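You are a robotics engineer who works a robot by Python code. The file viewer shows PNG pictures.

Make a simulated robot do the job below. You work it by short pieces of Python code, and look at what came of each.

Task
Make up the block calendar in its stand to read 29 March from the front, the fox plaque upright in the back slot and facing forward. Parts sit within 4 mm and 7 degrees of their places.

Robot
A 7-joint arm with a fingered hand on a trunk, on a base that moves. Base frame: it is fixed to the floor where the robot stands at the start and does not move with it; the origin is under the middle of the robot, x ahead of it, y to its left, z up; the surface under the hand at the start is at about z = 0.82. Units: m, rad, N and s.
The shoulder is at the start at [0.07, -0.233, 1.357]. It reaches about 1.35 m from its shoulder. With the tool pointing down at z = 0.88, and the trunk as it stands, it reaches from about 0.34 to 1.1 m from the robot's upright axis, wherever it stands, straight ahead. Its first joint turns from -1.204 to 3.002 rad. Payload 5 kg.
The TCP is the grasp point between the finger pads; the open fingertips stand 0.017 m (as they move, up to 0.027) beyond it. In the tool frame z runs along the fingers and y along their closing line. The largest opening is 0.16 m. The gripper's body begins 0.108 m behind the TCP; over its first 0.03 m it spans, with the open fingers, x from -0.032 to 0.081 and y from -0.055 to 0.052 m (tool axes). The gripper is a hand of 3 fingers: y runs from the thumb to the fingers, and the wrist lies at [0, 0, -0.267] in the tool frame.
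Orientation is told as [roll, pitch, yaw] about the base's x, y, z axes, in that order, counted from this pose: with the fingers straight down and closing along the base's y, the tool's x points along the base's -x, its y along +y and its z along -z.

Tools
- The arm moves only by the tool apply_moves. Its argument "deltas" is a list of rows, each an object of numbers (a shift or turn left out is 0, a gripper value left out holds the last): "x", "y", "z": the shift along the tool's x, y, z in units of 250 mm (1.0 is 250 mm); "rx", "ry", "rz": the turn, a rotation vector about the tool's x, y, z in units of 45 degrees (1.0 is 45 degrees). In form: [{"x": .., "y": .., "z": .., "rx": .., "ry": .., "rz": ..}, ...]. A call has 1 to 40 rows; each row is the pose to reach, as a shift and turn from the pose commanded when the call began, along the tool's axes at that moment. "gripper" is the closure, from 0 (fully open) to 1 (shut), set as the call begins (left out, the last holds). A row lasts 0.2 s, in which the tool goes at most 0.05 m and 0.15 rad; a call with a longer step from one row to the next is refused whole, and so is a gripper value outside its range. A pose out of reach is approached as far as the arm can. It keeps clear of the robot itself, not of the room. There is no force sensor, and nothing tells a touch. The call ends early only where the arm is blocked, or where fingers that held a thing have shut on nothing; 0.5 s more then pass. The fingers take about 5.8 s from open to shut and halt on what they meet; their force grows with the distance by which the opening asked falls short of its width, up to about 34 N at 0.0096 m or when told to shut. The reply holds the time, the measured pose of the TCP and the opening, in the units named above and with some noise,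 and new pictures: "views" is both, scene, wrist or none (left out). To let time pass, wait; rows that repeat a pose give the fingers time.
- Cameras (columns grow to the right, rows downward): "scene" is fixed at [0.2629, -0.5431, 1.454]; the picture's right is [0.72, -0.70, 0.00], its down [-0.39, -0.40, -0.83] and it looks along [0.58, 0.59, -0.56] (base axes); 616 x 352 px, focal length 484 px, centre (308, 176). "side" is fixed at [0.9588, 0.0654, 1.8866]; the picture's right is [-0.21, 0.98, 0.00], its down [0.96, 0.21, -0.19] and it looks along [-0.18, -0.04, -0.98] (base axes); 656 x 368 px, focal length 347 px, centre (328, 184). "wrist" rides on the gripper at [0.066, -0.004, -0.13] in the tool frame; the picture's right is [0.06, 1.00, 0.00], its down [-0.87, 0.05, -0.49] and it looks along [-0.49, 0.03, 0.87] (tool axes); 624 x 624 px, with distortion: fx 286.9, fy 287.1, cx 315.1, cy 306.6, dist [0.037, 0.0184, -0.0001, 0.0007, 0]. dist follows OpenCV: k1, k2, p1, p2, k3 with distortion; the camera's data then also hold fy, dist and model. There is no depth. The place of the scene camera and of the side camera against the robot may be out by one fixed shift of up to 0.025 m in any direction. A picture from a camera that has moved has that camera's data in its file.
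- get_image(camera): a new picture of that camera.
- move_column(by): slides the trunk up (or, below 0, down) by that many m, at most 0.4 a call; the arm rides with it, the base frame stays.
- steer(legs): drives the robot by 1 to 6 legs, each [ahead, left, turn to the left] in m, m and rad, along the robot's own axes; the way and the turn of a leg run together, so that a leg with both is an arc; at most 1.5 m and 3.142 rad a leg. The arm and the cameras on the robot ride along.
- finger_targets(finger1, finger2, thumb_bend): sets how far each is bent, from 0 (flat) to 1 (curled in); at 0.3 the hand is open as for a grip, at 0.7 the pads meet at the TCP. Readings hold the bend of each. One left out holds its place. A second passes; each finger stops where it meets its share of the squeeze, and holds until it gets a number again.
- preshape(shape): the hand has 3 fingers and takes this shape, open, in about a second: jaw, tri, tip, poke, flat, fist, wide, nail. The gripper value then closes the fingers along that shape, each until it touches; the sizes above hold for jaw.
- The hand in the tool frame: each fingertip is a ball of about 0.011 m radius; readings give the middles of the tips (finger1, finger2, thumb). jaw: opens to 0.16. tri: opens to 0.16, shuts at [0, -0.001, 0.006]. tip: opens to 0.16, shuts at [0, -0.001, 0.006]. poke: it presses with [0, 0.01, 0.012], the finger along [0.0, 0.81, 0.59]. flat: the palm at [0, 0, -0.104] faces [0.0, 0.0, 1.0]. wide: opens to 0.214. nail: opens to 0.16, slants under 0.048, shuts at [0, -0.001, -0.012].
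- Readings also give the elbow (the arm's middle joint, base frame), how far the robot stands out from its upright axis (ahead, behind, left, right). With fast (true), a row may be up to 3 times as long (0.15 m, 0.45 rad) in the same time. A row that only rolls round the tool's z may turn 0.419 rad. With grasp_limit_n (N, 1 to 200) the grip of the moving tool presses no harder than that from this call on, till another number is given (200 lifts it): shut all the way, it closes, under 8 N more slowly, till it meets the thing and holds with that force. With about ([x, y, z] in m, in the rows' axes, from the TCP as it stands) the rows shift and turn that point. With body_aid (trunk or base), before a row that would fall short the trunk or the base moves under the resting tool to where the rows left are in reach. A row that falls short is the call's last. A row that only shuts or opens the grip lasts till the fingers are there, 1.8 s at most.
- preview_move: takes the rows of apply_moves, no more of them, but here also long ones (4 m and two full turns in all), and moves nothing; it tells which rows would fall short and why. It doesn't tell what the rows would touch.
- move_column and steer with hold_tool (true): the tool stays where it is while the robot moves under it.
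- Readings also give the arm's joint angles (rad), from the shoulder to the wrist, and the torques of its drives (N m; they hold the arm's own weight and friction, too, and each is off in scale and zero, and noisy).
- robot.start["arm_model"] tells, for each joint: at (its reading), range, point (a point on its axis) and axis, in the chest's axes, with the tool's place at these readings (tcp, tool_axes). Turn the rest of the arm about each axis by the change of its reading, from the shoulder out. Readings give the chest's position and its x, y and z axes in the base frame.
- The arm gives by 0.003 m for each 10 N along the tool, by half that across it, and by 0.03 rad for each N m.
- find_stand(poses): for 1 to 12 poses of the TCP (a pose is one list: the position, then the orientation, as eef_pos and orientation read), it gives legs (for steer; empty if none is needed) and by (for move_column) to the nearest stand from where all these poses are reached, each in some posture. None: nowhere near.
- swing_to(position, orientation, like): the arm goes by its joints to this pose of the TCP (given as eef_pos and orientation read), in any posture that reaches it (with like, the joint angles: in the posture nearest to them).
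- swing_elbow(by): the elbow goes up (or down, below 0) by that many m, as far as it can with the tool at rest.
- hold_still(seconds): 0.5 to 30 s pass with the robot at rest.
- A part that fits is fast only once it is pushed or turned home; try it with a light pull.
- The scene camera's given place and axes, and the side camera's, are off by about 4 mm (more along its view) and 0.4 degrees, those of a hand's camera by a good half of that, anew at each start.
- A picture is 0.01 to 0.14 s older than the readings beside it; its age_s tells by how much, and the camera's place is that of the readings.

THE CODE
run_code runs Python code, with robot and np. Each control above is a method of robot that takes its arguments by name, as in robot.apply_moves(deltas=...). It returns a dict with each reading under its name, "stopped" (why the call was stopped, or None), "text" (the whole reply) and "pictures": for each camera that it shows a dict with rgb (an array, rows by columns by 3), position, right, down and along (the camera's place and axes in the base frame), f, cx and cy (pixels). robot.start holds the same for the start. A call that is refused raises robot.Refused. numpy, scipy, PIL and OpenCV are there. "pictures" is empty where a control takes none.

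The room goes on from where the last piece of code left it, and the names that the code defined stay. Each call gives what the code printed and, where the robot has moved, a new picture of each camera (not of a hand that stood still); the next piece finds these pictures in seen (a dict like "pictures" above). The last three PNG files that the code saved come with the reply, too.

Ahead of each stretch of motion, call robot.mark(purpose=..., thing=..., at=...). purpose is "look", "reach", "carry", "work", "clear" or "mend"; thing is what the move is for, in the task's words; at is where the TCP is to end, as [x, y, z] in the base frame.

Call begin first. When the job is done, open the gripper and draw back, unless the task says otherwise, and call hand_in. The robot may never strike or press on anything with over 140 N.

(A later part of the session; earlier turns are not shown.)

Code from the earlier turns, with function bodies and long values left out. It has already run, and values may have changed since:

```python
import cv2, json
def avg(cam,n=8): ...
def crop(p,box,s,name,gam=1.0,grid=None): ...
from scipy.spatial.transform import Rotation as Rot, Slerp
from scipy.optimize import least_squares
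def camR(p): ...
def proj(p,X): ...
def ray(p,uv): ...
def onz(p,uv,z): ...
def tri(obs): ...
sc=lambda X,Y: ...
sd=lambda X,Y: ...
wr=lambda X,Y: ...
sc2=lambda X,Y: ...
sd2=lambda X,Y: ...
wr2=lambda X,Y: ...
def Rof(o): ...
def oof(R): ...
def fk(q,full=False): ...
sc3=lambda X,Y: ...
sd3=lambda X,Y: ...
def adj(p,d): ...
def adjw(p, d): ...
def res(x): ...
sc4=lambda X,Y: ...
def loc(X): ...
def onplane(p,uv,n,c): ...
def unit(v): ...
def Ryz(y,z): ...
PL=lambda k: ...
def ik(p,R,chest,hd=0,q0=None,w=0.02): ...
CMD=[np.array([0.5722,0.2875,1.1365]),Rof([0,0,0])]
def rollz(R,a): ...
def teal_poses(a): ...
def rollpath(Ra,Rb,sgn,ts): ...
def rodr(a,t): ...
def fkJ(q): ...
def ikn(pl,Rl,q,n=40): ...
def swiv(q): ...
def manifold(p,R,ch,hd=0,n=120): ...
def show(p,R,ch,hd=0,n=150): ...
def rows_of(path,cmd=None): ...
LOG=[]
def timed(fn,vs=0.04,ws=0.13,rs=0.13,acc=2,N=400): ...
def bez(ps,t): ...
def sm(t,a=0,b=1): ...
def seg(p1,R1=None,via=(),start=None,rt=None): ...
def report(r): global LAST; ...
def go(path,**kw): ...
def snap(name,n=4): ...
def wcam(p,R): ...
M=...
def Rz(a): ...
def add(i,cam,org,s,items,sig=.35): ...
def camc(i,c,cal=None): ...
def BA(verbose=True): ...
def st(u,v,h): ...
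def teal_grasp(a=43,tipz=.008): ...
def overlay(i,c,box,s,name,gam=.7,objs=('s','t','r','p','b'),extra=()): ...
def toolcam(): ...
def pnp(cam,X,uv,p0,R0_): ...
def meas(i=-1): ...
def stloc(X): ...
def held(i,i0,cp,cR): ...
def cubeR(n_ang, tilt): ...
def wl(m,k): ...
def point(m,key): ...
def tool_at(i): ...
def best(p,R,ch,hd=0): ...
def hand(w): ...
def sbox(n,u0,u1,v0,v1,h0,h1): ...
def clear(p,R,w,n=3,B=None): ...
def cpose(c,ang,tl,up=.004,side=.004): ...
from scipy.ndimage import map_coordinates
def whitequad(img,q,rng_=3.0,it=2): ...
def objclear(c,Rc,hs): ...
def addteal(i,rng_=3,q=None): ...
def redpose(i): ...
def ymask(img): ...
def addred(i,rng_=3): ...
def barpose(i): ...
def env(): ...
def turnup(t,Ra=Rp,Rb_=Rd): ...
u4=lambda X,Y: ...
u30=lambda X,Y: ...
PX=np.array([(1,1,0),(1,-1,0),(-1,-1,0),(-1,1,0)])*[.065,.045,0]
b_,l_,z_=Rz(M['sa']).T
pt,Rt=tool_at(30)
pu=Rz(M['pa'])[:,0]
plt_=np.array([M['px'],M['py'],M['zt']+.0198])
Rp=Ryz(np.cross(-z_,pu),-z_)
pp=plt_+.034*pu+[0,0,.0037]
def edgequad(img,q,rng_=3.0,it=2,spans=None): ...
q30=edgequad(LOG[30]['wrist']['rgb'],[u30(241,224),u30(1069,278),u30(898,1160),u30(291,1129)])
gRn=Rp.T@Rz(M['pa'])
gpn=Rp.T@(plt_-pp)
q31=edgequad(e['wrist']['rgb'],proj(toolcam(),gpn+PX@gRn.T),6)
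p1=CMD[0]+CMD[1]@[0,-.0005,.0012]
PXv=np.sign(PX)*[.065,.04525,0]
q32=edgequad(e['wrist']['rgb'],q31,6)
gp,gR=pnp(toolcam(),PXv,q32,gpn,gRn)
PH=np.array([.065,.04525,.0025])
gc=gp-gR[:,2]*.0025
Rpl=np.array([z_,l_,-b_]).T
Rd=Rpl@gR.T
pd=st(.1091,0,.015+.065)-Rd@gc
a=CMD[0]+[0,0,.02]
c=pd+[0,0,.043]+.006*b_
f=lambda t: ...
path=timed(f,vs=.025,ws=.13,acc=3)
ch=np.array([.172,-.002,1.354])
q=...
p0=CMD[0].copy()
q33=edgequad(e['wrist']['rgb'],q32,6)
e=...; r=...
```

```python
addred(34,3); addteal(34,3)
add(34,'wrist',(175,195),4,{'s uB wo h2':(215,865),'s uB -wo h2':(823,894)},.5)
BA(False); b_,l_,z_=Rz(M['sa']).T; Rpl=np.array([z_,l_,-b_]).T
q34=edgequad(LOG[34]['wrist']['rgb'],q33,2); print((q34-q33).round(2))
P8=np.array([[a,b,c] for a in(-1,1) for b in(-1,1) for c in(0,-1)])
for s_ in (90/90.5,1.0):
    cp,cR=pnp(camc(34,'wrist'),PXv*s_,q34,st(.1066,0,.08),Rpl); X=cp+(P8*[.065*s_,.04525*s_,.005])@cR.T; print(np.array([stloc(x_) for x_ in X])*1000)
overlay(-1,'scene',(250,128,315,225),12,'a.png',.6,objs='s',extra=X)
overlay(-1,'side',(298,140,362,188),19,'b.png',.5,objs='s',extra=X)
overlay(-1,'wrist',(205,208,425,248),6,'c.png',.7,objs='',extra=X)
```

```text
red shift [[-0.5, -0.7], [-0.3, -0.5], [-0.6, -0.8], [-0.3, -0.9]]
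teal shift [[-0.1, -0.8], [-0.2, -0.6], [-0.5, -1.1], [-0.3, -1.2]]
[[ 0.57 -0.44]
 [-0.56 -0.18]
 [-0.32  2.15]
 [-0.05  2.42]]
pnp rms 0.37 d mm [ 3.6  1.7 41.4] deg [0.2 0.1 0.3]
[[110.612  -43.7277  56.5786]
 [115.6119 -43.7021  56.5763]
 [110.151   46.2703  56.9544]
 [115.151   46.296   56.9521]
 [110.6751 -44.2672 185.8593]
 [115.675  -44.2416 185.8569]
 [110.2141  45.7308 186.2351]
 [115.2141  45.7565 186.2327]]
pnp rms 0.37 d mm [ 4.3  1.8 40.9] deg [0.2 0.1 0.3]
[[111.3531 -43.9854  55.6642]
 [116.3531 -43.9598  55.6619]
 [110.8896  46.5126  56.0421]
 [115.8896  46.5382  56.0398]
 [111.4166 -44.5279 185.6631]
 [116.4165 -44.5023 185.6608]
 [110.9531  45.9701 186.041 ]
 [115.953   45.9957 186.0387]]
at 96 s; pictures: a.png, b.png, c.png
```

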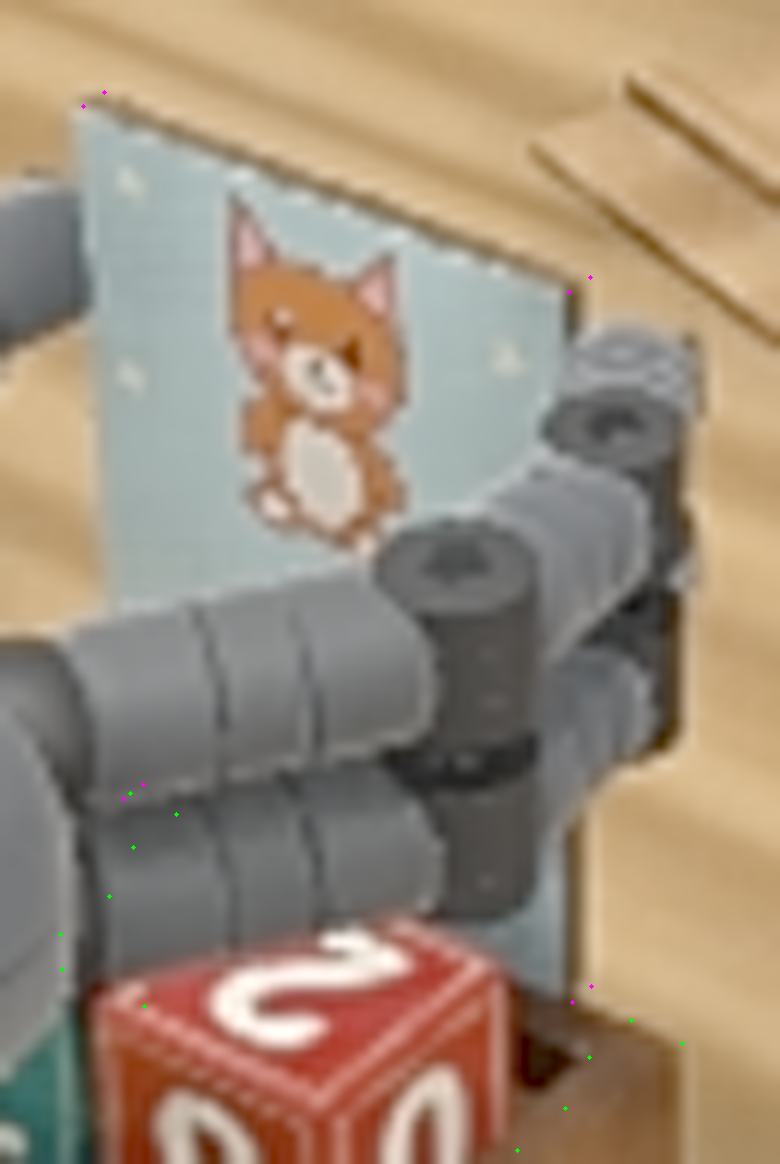

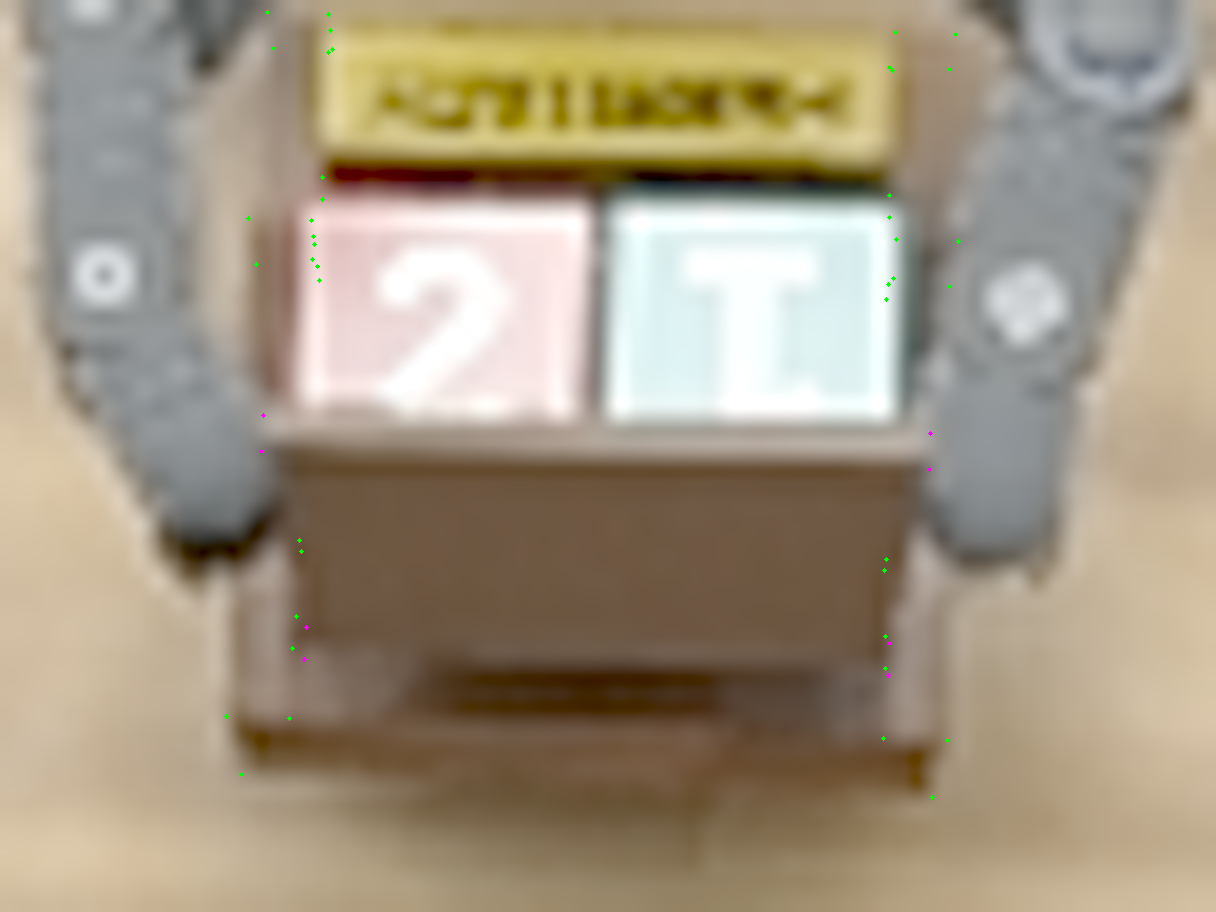

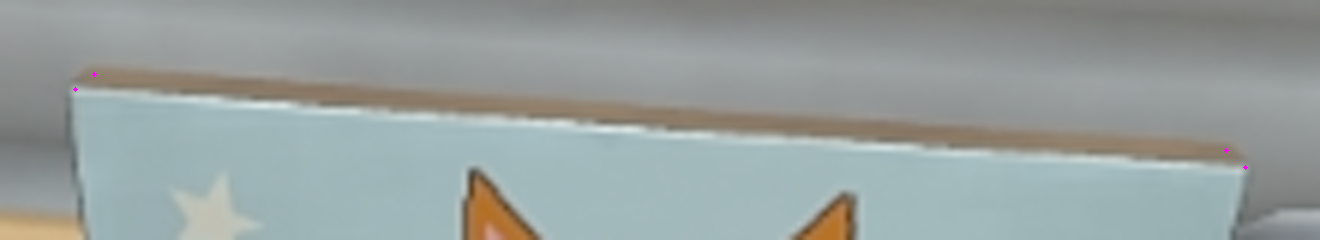

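```python
ST=np.array([(296,222),(958,311),(299,512),(878,579),(443,777),(731,873),(375,934),(616,416),(527,618),(678,626)])/4.5+[175,195]
T=toolcam(); gp,gR=pnp(T,PXv,q32,gpn,gRn)
SX=np.array([gR.T@(onplane(T,u,gR[:,2],gp)-gp) for u in ST])
def track(i,guess=None):
    a=LOG[32]['wrist']['rgb'].astype(np.float32)@np.float32([.6,.4,0]); b=LOG[i]['wrist']['rgb'].astype(np.float32)@np.float32([.6,.4,0]); out=[]; sc_=[]
    for k,u in enumerate(ST):
        x,y=int(u[0]),int(u[1]); t=cv2.resize(a[y-8:y+9,x-8:x+9],None,fx=10,fy=10,interpolation=cv2.INTER_CUBIC); w=cv2.resize(b[y-16:y+17,x-16:x+17],None,fx=10,fy=10,interpolation=cv2.INTER_CUBIC)
        m=cv2.matchTemplate(w,t,cv2.TM_CCOEFF_NORMED); _,v,_,l=cv2.minMaxLoc(m); out.append(u+np.array(l)/10-8); sc_.append(v)
    return np.array(out),np.array(sc_)
SC=.9955
def plpose(i):
    uv,s=track(i); ok=s>.85; print('stars',ok.sum(),(uv-ST)[ok].round(1).tolist())
    cp,cR=pnp(camc(i,'wrist'),SX[ok]*SC,uv[ok],st(.1066,0,.08),Rpl); X=cp+(P8*[.065,.0453,.005])@cR.T; print('front corners (bottom R,L; top R,L)'); print(np.array([stloc(x_) for x_ in X])[::2]*1000); return cp,cR,X
cp,cR,X=plpose(34)
```

```text
pnp rms 0.07 d mm [-0.2 -1.3 -0.2] deg [0.  0.2 0.1]
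stars 7 [[-0.1, 0.2], [0.0, 0.2], [0.0, 0.0], [-0.1, -0.1], [-0.2, 0.1], [-0.1, 0.0], [-0.2, 0.0]]
pnp rms 0.06 d mm [ 3.3  1.6 41.5] deg [ 0.2 -0.1  0.2]
front corners (bottom R,L; top R,L)
[[110.4631 -44.1022  56.3568]
 [110.1655  46.4969  56.6195]
 [110.1521 -44.4801 186.3559]
 [109.8545  46.119  186.6185]]
at 96 s; pictures: none, as the robot has not moved
```

```python
def plmove(u,v,hh,cp,cR,rot=0.0,vs=.004):
    edge=cp-cR[:,0]*.065; tgt=st(u,v,hh); dR=Rot.from_rotvec(Rot.from_matrix(Rpl@cR.T).as_rotvec()*rot).as_matrix()
    p1=tgt+dR@(CMD[0]-edge); print('move mm',Rz(M['sa']).T@(p1-CMD[0])*1000)
    return timed(seg(p1,dR@CMD[1],via=[np.r_[p1[:2],CMD[0][2]-.001]],rt=(0,.6)),vs=vs,acc=1)
r=go(plmove(.1062,0,.048,cp,cR,1.0)); e=snap('plaque over')
addred(35,4); addteal(35,4); BA(False); cp,cR,X=plpose(35)
overlay(-1,'wrist',(185,370,435,530),5,'a.png',.6,objs='s',extra=X)
overlay(-1,'side',(298,140,362,188),19,'b.png',.5,objs='s',extra=X)
```

```text
move mm [-3.8807 -0.9017 -8.4788]
t 97.6 stopped None | pos [0.7286, 0.0036, 0.967] err mm [-2.6  0.1 -1.2] rot err [ 0.     0.007 -0.001] w 0.087
   tips [[0.0152, 0.0528, 0.0057], [-0.0147, 0.053, 0.0063], [0.0004, -0.0564, 0.0047]] bend [0.49, 0.49, 0.48] 
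   q [0.045, 0.461, -1.255, 2.34, 1.18, -0.316, 1.326] tau [9.65, 2.5, 6.77, 18.2, -0.9, 2.19, -0.41] 
   chest [0.1744, -0.0043, 1.3566] base [0.1728, 0.0014, 0.003]
35 plaque over cam in read tool [ 0.0667 -0.0038 -0.1297] in cmd tool [ 0.0664 -0.0045 -0.1317]
red shift [[-0.1, -1.6], [0.3, -1.2], [0.4, -1.3], [-0.2, -1.5]]
teal shift [[-0.6, -1.6], [-0.1, -1.4], [-0.3, -1.5], [-1.0, -1.6]]
stars 7 [[-0.2, 0.2], [0.1, 0.1], [0.0, 0.0], [-0.2, -0.1], [-0.2, 0.1], [-0.2, 0.0], [-0.2, 0.0]]
pnp rms 0.08 d mm [-0.8 -0.8 32.6] deg [-0.1  0.3 -0.1]
front corners (bottom R,L; top R,L)
[[105.1945 -46.0018  47.6535]
 [105.3764  44.598   47.5627]
 [105.8782 -45.873  177.6516]
 [106.0602  44.7267 177.5609]]
at 98 s; pictures: scene, wrist, side, a.png, b.png
```

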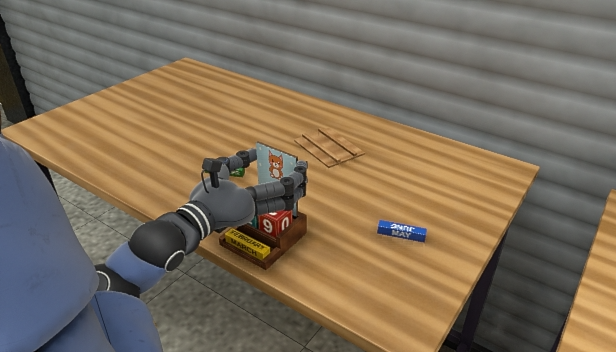

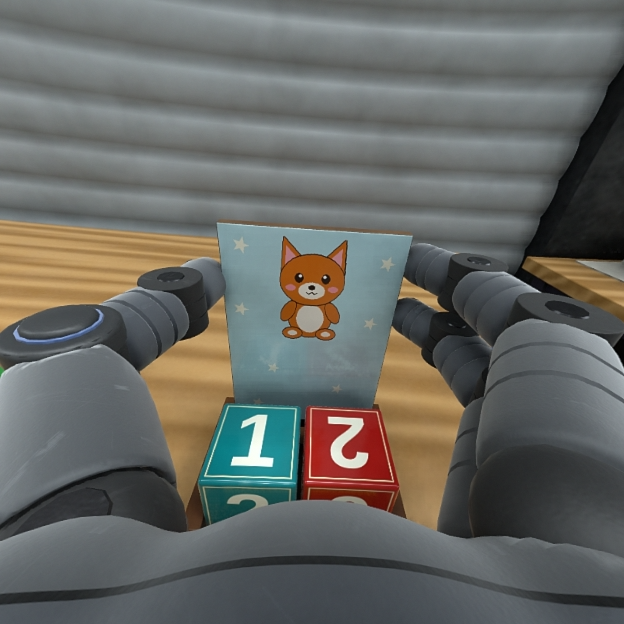

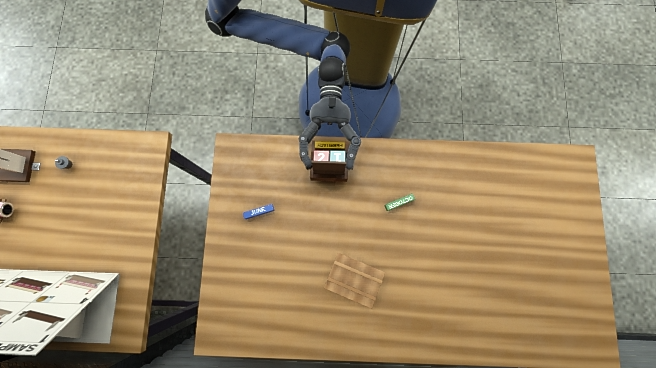

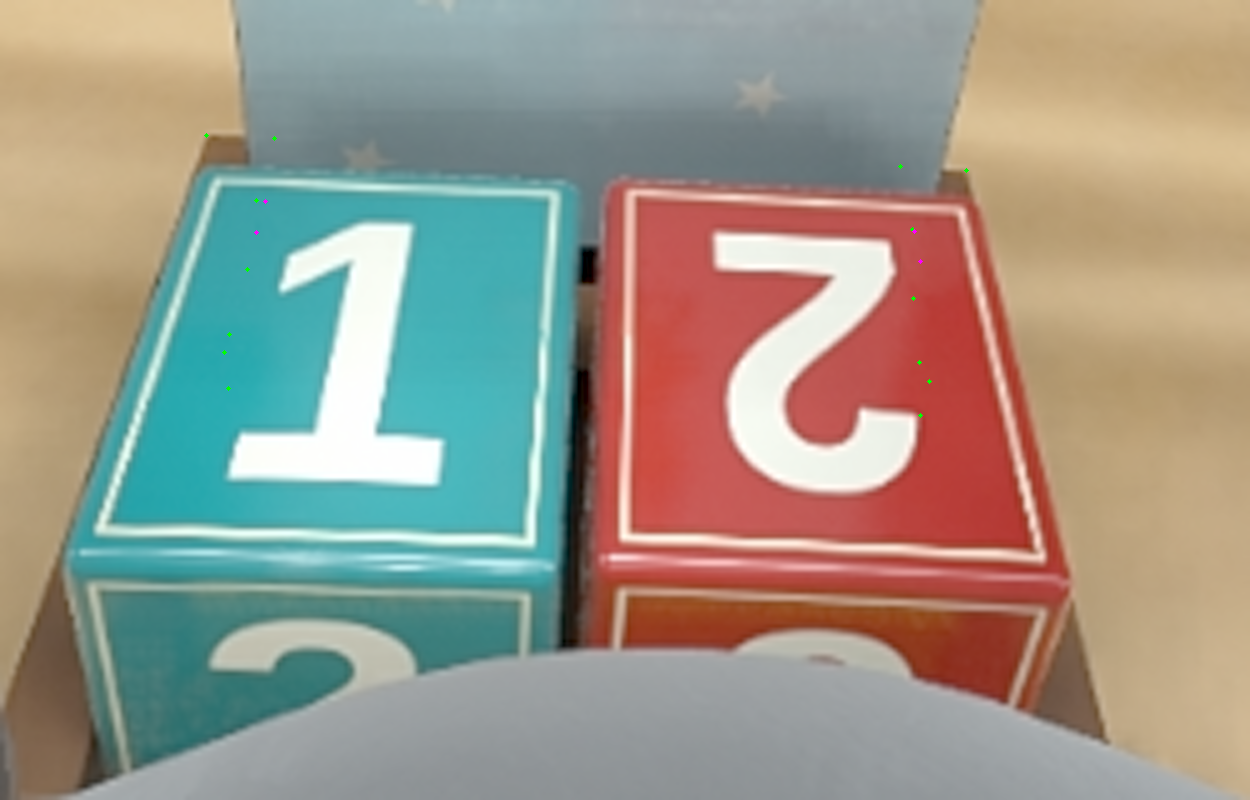

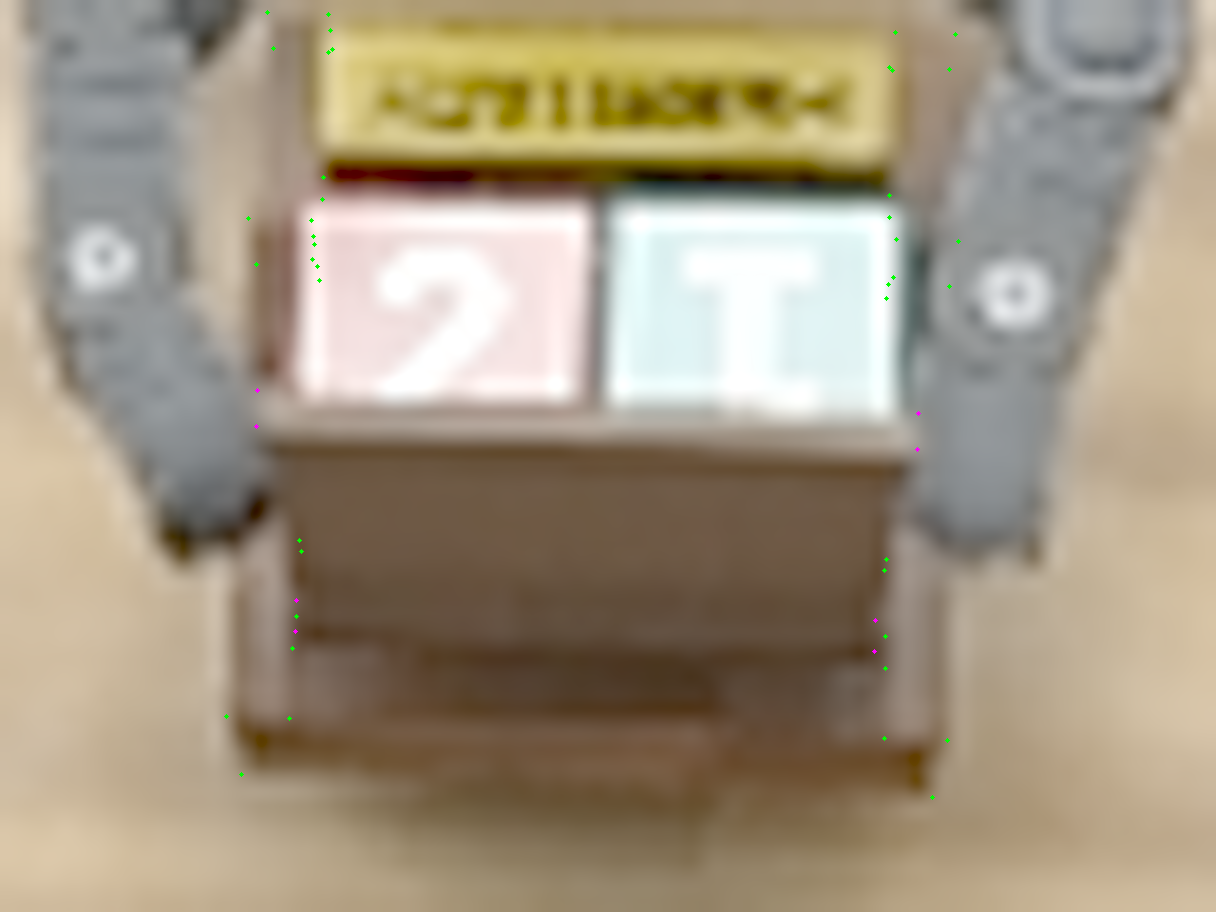

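```python
r=go(plmove(.1061,0,.0415,cp,cR,0,vs=.003)); e=snap('plaque in walls')
addred(36,4); addteal(36,4); BA(False); cp,cR,X=plpose(36)
overlay(-1,'wrist',(185,360,435,520),5,'a.png',.6,objs='s',extra=X)
```

```text
move mm [ 0.8146  0.7019 -6.1081]
t 98.8 stopped None | pos [0.7289, 0.0046, 0.9619] err mm [-2.9  0.3 -0.2] rot err [ 0.001  0.004 -0.   ] w 0.087
   tips [[0.0152, 0.0528, 0.0057], [-0.0147, 0.053, 0.0063], [0.0004, -0.0564, 0.0047]] bend [0.49, 0.49, 0.48] 
   q [0.044, 0.461, -1.255, 2.328, 1.176, -0.309, 1.339] tau [8.82, 2.98, 7.01, 17.93, -1.02, 2.16, -0.3] 
   chest [0.1743, -0.0043, 1.3566] base [0.1729, 0.0014, 0.003]
36 plaque in walls cam in read tool [ 0.0656 -0.0046 -0.1294] in cmd tool [ 0.0659 -0.0053 -0.132 ]
red shift [[-0.5, -0.1], [-0.2, -0.1], [-0.4, 0.2], [-0.6, 0.1]]
teal shift [[-0.7, -0.2], [-0.5, -0.2], [-0.7, 0.2], [-1.1, -0.2]]
stars 7 [[-0.2, 0.2], [0.1, 0.1], [0.0, 0.0], [-0.1, -0.1], [-0.2, 0.1], [-0.2, 0.0], [-0.2, 0.0]]
pnp rms 0.08 d mm [-0.3  0.5 27.2] deg [-0.1  0.2 -0.2]
front corners (bottom R,L; top R,L)
[[106.0094 -44.8877  42.2918]
 [106.3398  45.7115  42.1317]
 [106.4326 -44.6595 172.291 ]
 [106.763   45.9397 172.1308]]
at 99 s; pictures: scene, wrist, side, a.png
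```

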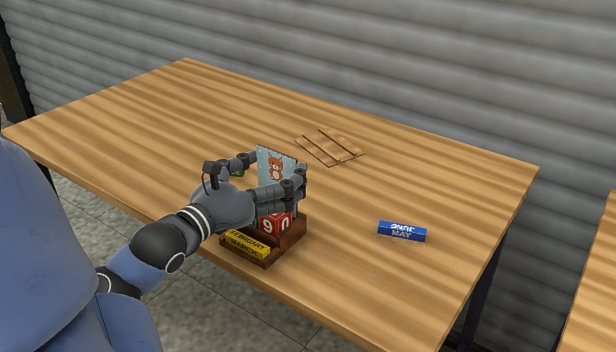

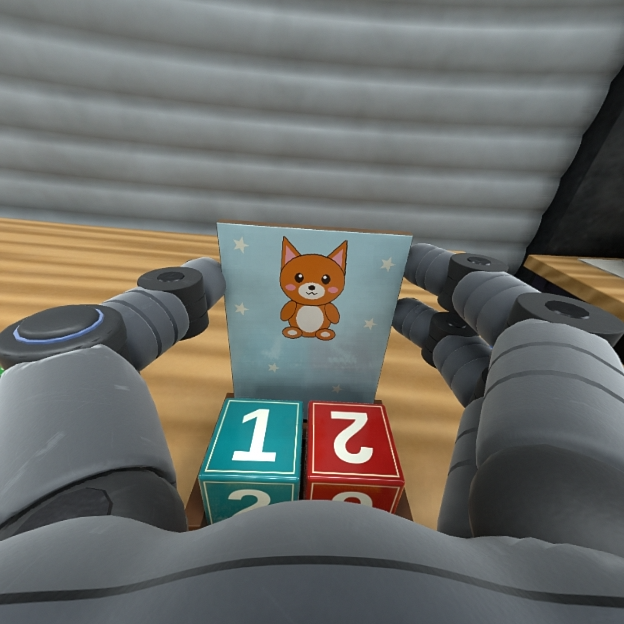

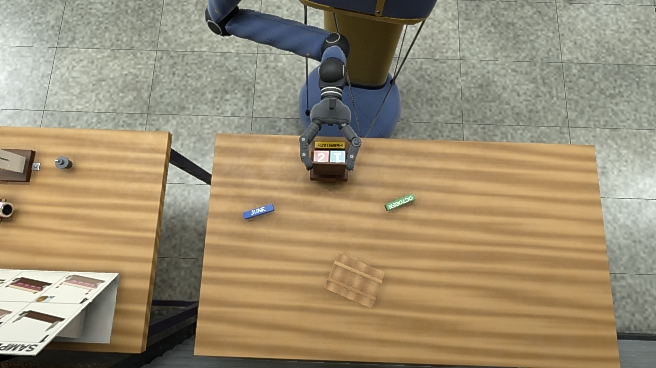

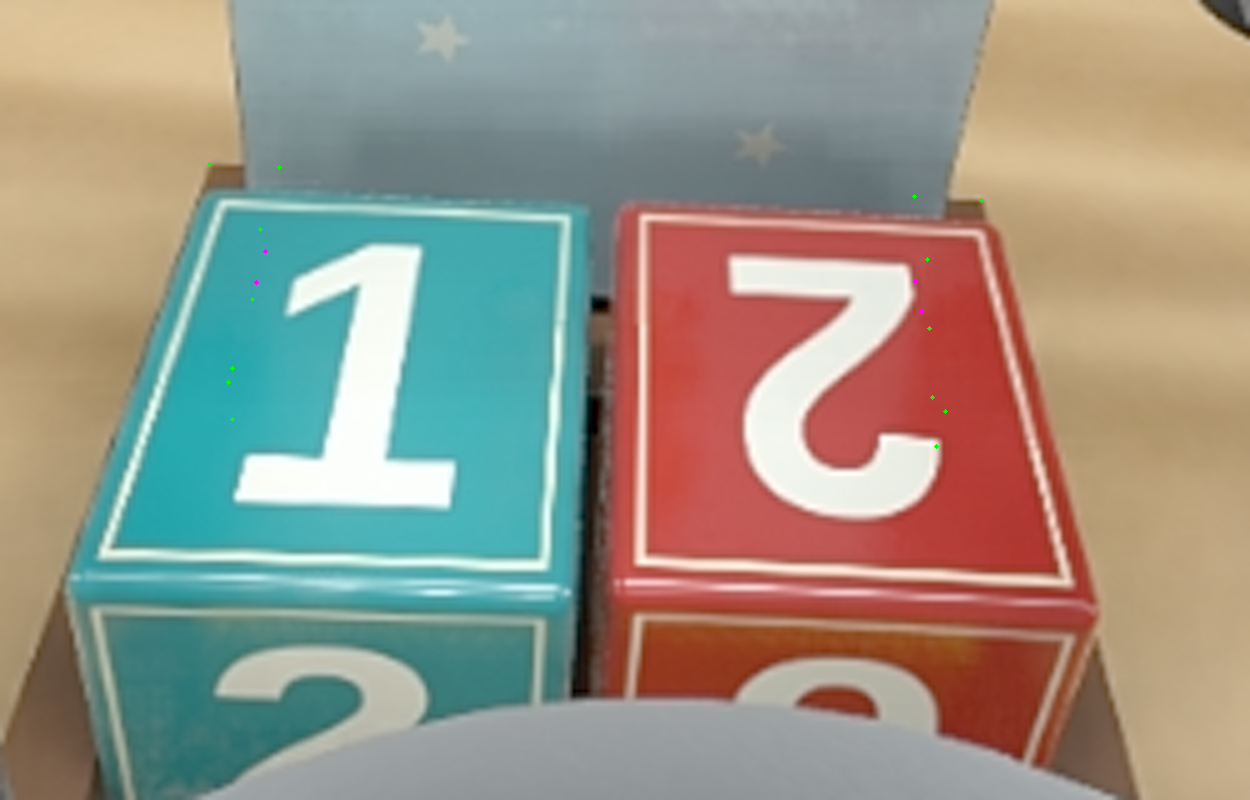

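```python
p0=CMD[0].copy(); R=CMD[1]; Rs_=Rz(M['sa'])
r=go([(p0+Rs_@np.array(d)/1000,R) for d in ((1.3,-.2,-.4),(1.5,-.2,-2),(1.5,-.2,-4.5),(1.3,-.2,-7))]); e=snap('plaque in slot')
addred(37,4); addteal(37,4); BA(False); cp,cR,X=plpose(37)
overlay(-1,'wrist',(185,350,435,510),5,'a.png',.6,objs='s',extra=X)
```

```text
t 100.0 stopped None | pos [0.7316, 0.0046, 0.9547] err mm [-1.6  0.2 -0.4] rot err [0.    0.007 0.001] w 0.087
   tips [[0.0152, 0.0528, 0.0057], [-0.0147, 0.053, 0.0063], [0.0004, -0.0564, 0.0047]] bend [0.49, 0.49, 0.48] 
   q [0.044, 0.466, -1.253, 2.314, 1.169, -0.305, 1.358] tau [9.6, 3.12, 6.4, 17.93, -1.06, 2.27, -0.27] 
   chest [0.1744, -0.0043, 1.3566] base [0.1728, 0.0014, 0.003]
37 plaque in slot cam in read tool [ 0.0655 -0.0043 -0.1304] in cmd tool [ 0.066  -0.0046 -0.1314]
red shift [[-1.3, -0.3], [-0.9, -0.0], [-1.1, -0.1], [-1.1, 0.0]]
teal shift [[-1.3, -0.1], [-1.1, -0.1], [-1.5, 0.1], [-1.7, 0.1]]
stars 6 [[-0.1, 0.0], [0.0, 0.0], [-0.1, 0.0], [-0.2, 0.1], [-0.2, 0.2], [-0.2, 0.2]]
pnp rms 0.06 d mm [ 1.3 -0.2 20.3] deg [-0.2  0.7 -0.3]
front corners (bottom R,L; top R,L)
[[106.7146 -45.8633  35.4377]
 [107.2646  44.7349  35.2469]
 [108.4034 -45.5998 165.4264]
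 [108.9534  44.9983 165.2357]]
at 100 s; pictures: scene, wrist, side, a.png
```

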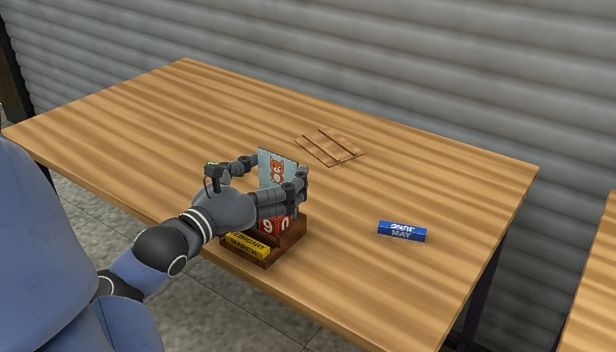

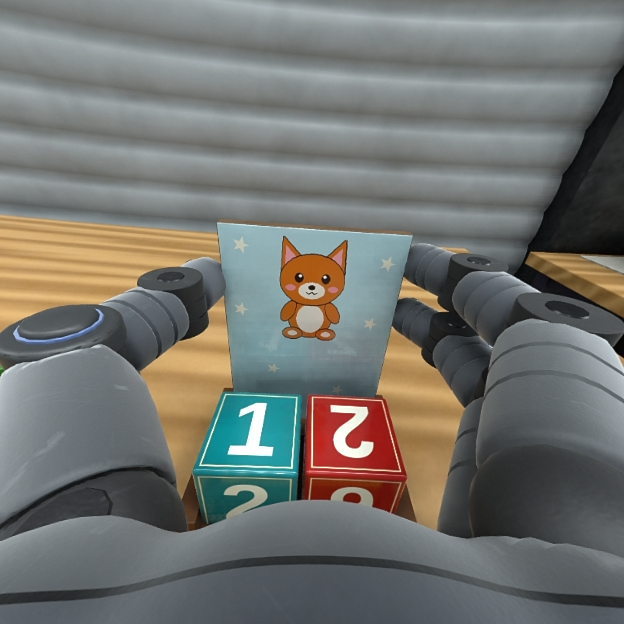

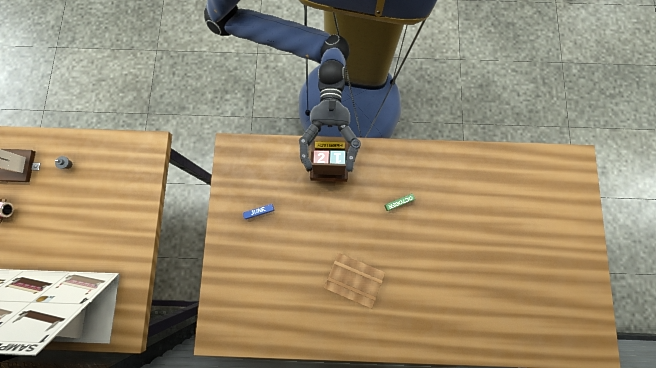

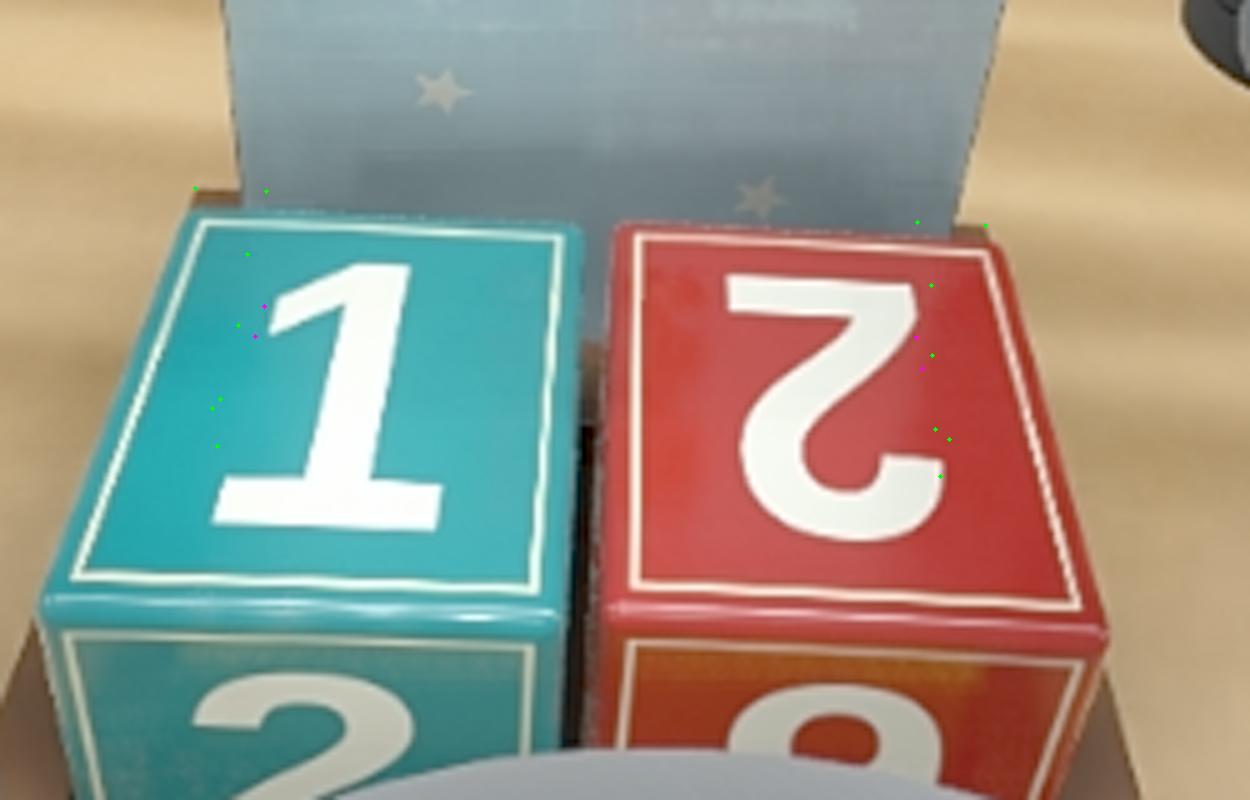

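```python
c19=camc(19,'wrist'); hs=[]
for uv_,v in (((192,953),M['wi']),((238,256),-M['wi'])):
    s=least_squares(lambda x:(proj(c19,st(M['uW'],v,x[0]))[0]-np.array(uv_)/5-[205,205]),[.015],x_scale=.01); hs.append(s.x[0]); print(s.x,s.fun)
hfl=np.mean(hs)
pt,Rt=tool_at(37); d=Rs_@[-.0011,.0004,hfl+.0004-.0353]; print(d,clear(pt+d,Rt,.088,4),clear(pt+d,Rt,.11,4))
r=go(timed(seg(CMD[0]+d,via=[CMD[0]+np.r_[d[:2],-.003]]),vs=.005,acc=2)); e=snap('plaque down')
addred(38,4); addteal(38,4); BA(False); cp,cR,X=plpose(38)
overlay(-1,'wrist',(165,205,455,510),4,'a.png',.6,objs='s',extra=X)
```

```text
[0.0152] [-0.036  -0.0332]
[0.0142] [ 0.0395 -0.0265]
[-0.0012  0.0002 -0.0202] [(15.3, 'red', 'f20'), (26.3, 'teal', 'th1'), (31.0, 'bar', 'stub'), (41.0, 'upwall', 'f22')] [(17.4, 'red', 'f22'), (28.4, 'teal', 'th2'), (31.0, 'bar', 'stub'), (41.1, 'upwall', 'f22')]
t 101.7 stopped None | pos [0.7297, 0.0059, 0.9354] err mm [-2.3  1.3  0.6] rot err [0.001 0.005 0.002] w 0.087
   tips [[0.0152, 0.0528, 0.0057], [-0.0147, 0.053, 0.0063], [0.0004, -0.0564, 0.0047]] bend [0.49, 0.49, 0.48] 
   q [0.044, 0.476, -1.269, 2.278, 1.171, -0.279, 1.4] tau [9.67, 2.79, 6.84, 18.47, -0.69, 2.04, -0.35] 
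   chest [0.1743, -0.0043, 1.3566] base [0.1728, 0.0014, 0.003]
38 plaque down cam in read tool [ 0.0639 -0.0034 -0.1304] in cmd tool [ 0.0651 -0.0048 -0.1321]
red shift [[0.4, 3.3], [0.2, 2.8], [0.5, 4.0], [0.0, 4.0]]
teal shift [[-0.0, 3.2], [0.1, 3.1], [0.1, 4.1], [-0.2, 4.0]]
stars 6 [[-0.2, 0.0], [0.1, 0.0], [-0.1, -0.3], [-0.2, 0.0], [-0.2, -0.2], [-0.2, -0.1]]
pnp rms 0.06 d mm [0.1 0.8 0.4] deg [-0.2  0.3 -0.4]
front corners (bottom R,L; top R,L)
[[106.2385 -44.6997  15.5195]
 [106.8317  45.8982  15.3264]
 [106.8859 -44.4268 145.5176]
 [107.4791  46.1711 145.3245]]
at 102 s; pictures: scene, wrist, side, a.png
```

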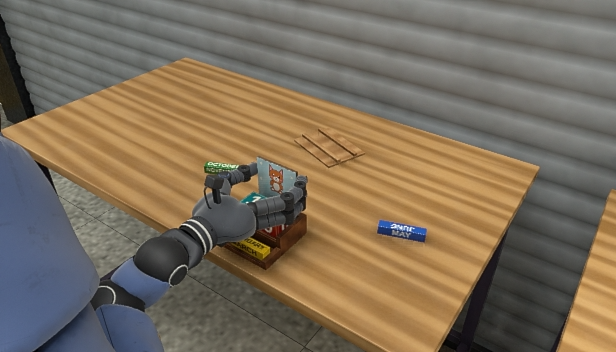

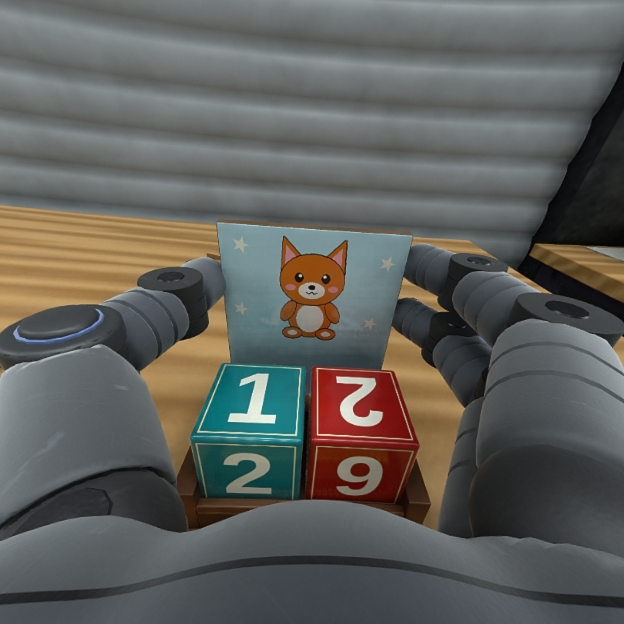

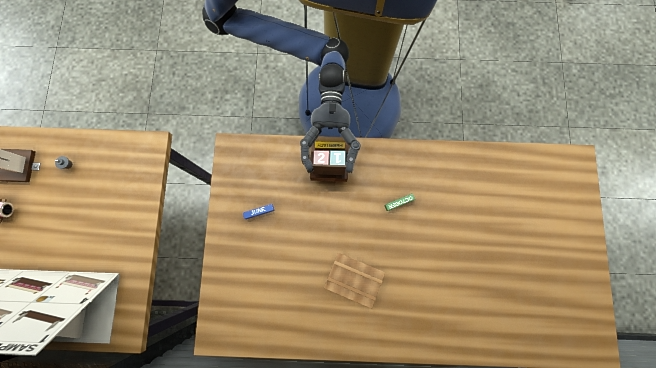

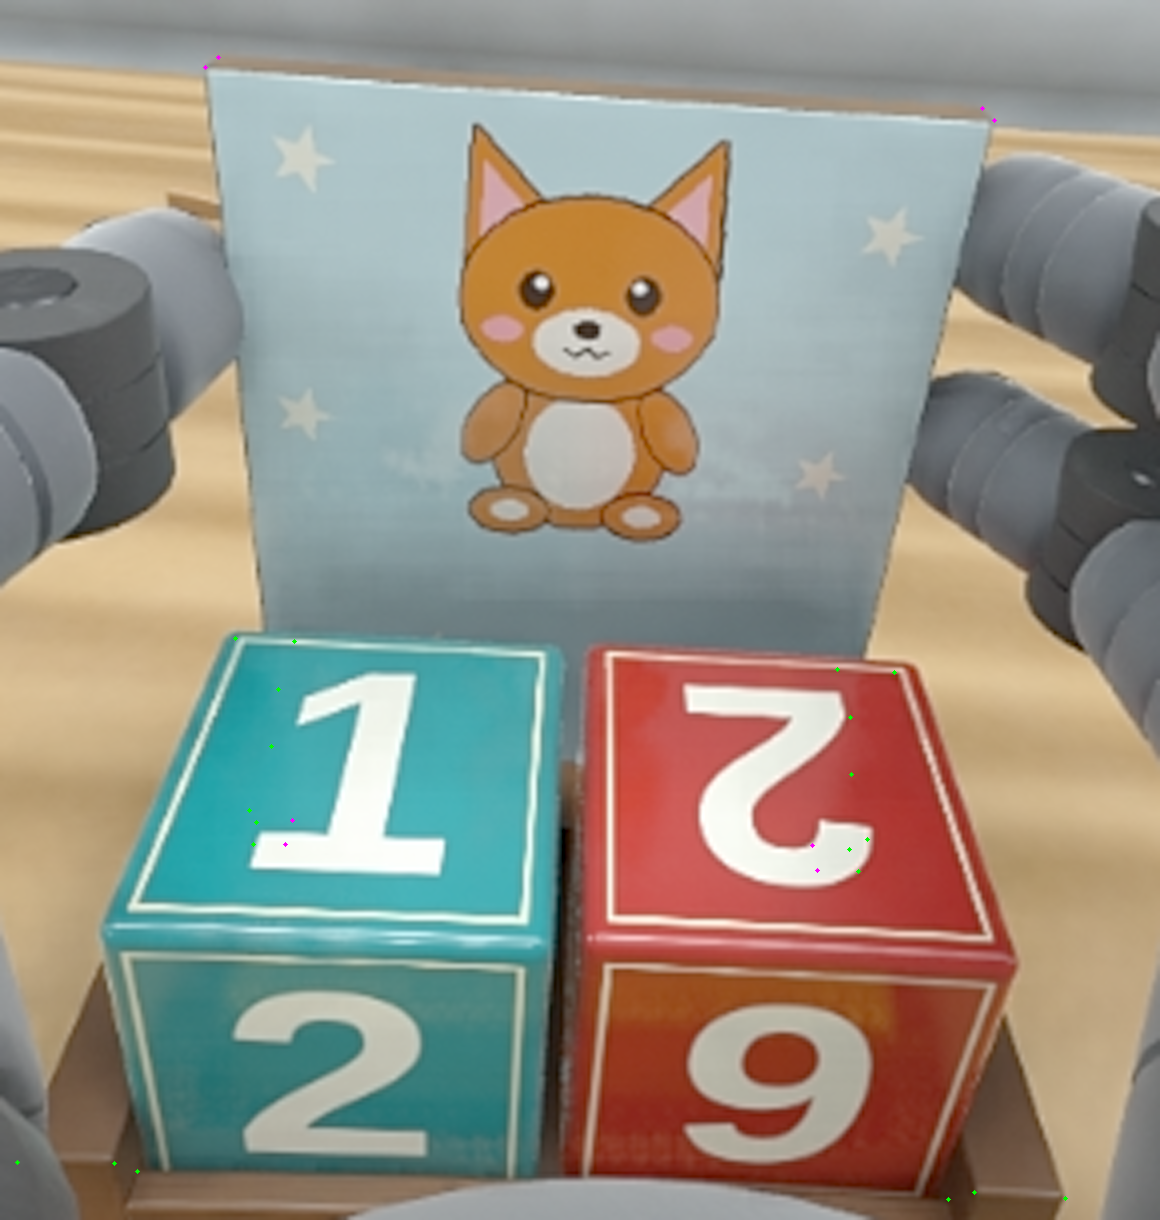

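```python
r=go([(CMD[0]+Rs_@[0,-.0003,-.0013],CMD[1])])
robot.mark(purpose='clear',thing='fox plaque',at=[float(v) for v in CMD[0]-.08*b_+[0,0,.1]])
r=go([tuple(CMD)],gripper=0.3); e=snap('plaque released')
addred(39,5); addteal(39,5); BA(False); cp,cR,X=plpose(39)
overlay(-1,'wrist',(165,205,455,510),4,'a.png',.6,objs='s',extra=X)
for du,dz in ((.08,.10),(.10,.05),(.06,.06),(.05,.12)):
    print(du,dz,robot.preview_move(deltas=rows_of([(CMD[0]-.03*b_+[0,0,.012],CMD[1]),(CMD[0]-du*b_+[0,0,dz],CMD[1])]))['text'])
```

```text
t 102.3 stopped None | pos [0.7295, 0.006, 0.9349] err mm [-2.6  1.7  1.4] rot err [ 0.002  0.003 -0.002] w 0.087
   tips [[0.0152, 0.0528, 0.0057], [-0.0147, 0.053, 0.0063], [0.0004, -0.0564, 0.0047]] bend [0.49, 0.49, 0.48] 
   q [0.044, 0.476, -1.269, 2.276, 1.171, -0.278, 1.401] tau [8.19, 3.63, 5.51, 16.4, -0.7, 1.16, -0.35] 
   chest [0.1741, -0.0043, 1.3568] base [0.1728, 0.0014, 0.003]
t 103.6 stopped None | pos [0.7294, 0.0053, 0.9331] err mm [-2.7  1.  -0.4] rot err [ 0.     0.007 -0.002] w 0.1105
   tips [[0.0149, 0.0667, 0.0067], [-0.0155, 0.0663, 0.0064], [0.0004, -0.0679, 0.0052]] bend [0.42, 0.42, 0.43] 
   q [0.044, 0.476, -1.269, 2.274, 1.171, -0.278, 1.401] tau [9.66, 2.6, 6.47, 18.14, -0.73, 1.98, -0.32] 
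   chest [0.1743, -0.0043, 1.3567] base [0.1728, 0.0014, 0.003]
39 plaque released cam in read tool [ 0.0655 -0.0042 -0.1304] in cmd tool [ 0.066  -0.0058 -0.1324]
red shift [[-0.1, 0.3], [-0.0, 0.4], [0.0, 0.9], [-0.8, 0.9]]
teal shift [[-0.8, 0.4], [-0.3, 0.4], [-0.6, 1.0], [-1.0, 0.9]]
stars 6 [[0.2, -2.2], [1.7, -1.9], [0.1, -1.9], [0.8, -1.9], [0.6, -1.8], [0.7, -1.8]]
pnp rms 0.05 d mm [-0.2  0.7  0.5] deg [ 0.1 -0.4  0.1]
front corners (bottom R,L; top R,L)
[[107.0817 -44.521   15.446 ]
 [106.9309  46.0789  15.5248]
 [106.0613 -44.6358 145.4419]
 [105.9106  45.964  145.5208]]
0.08 0.1 would fall short: row 2 (row 2: joint 4 at its end (1 is at the shoulder); short by 0.019 m and 0.0 rad; the last pose is in reach with the trunk moved by 0.05 m; with body_aid the robot looks for a place from which the rows are in reach)
fingertips at the last pose, as now bent (base frame): [[0.67, -0.074, 1.049], [0.67, -0.074, 1.019], [0.644, 0.058, 1.033]]
0.1 0.05 every row is in reach
fingertips at the last pose, as now bent (base frame): [[0.65, -0.078, 0.999], [0.65, -0.078, 0.969], [0.624, 0.054, 0.983]]
0.06 0.06 every row is in reach
fingertips at the last pose, as now bent (base frame): [[0.69, -0.07, 1.009], [0.689, -0.071, 0.979], [0.664, 0.061, 0.994]]
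0.05 0.12 would fall short: row 2 (row 2: the arm would meet the robot's body; short by 0.031 m and 0.0 rad; the last pose is in reach with the trunk moved by 0.05 m; with body_aid the robot looks for a place from which the rows are in reach)
fingertips at the last pose, as now bent (base frame): [[0.699, -0.068, 1.069], [0.699, -0.069, 1.039], [0.674, 0.063, 1.054]]
at 104 s; pictures: scene, wrist, side, a.png
```

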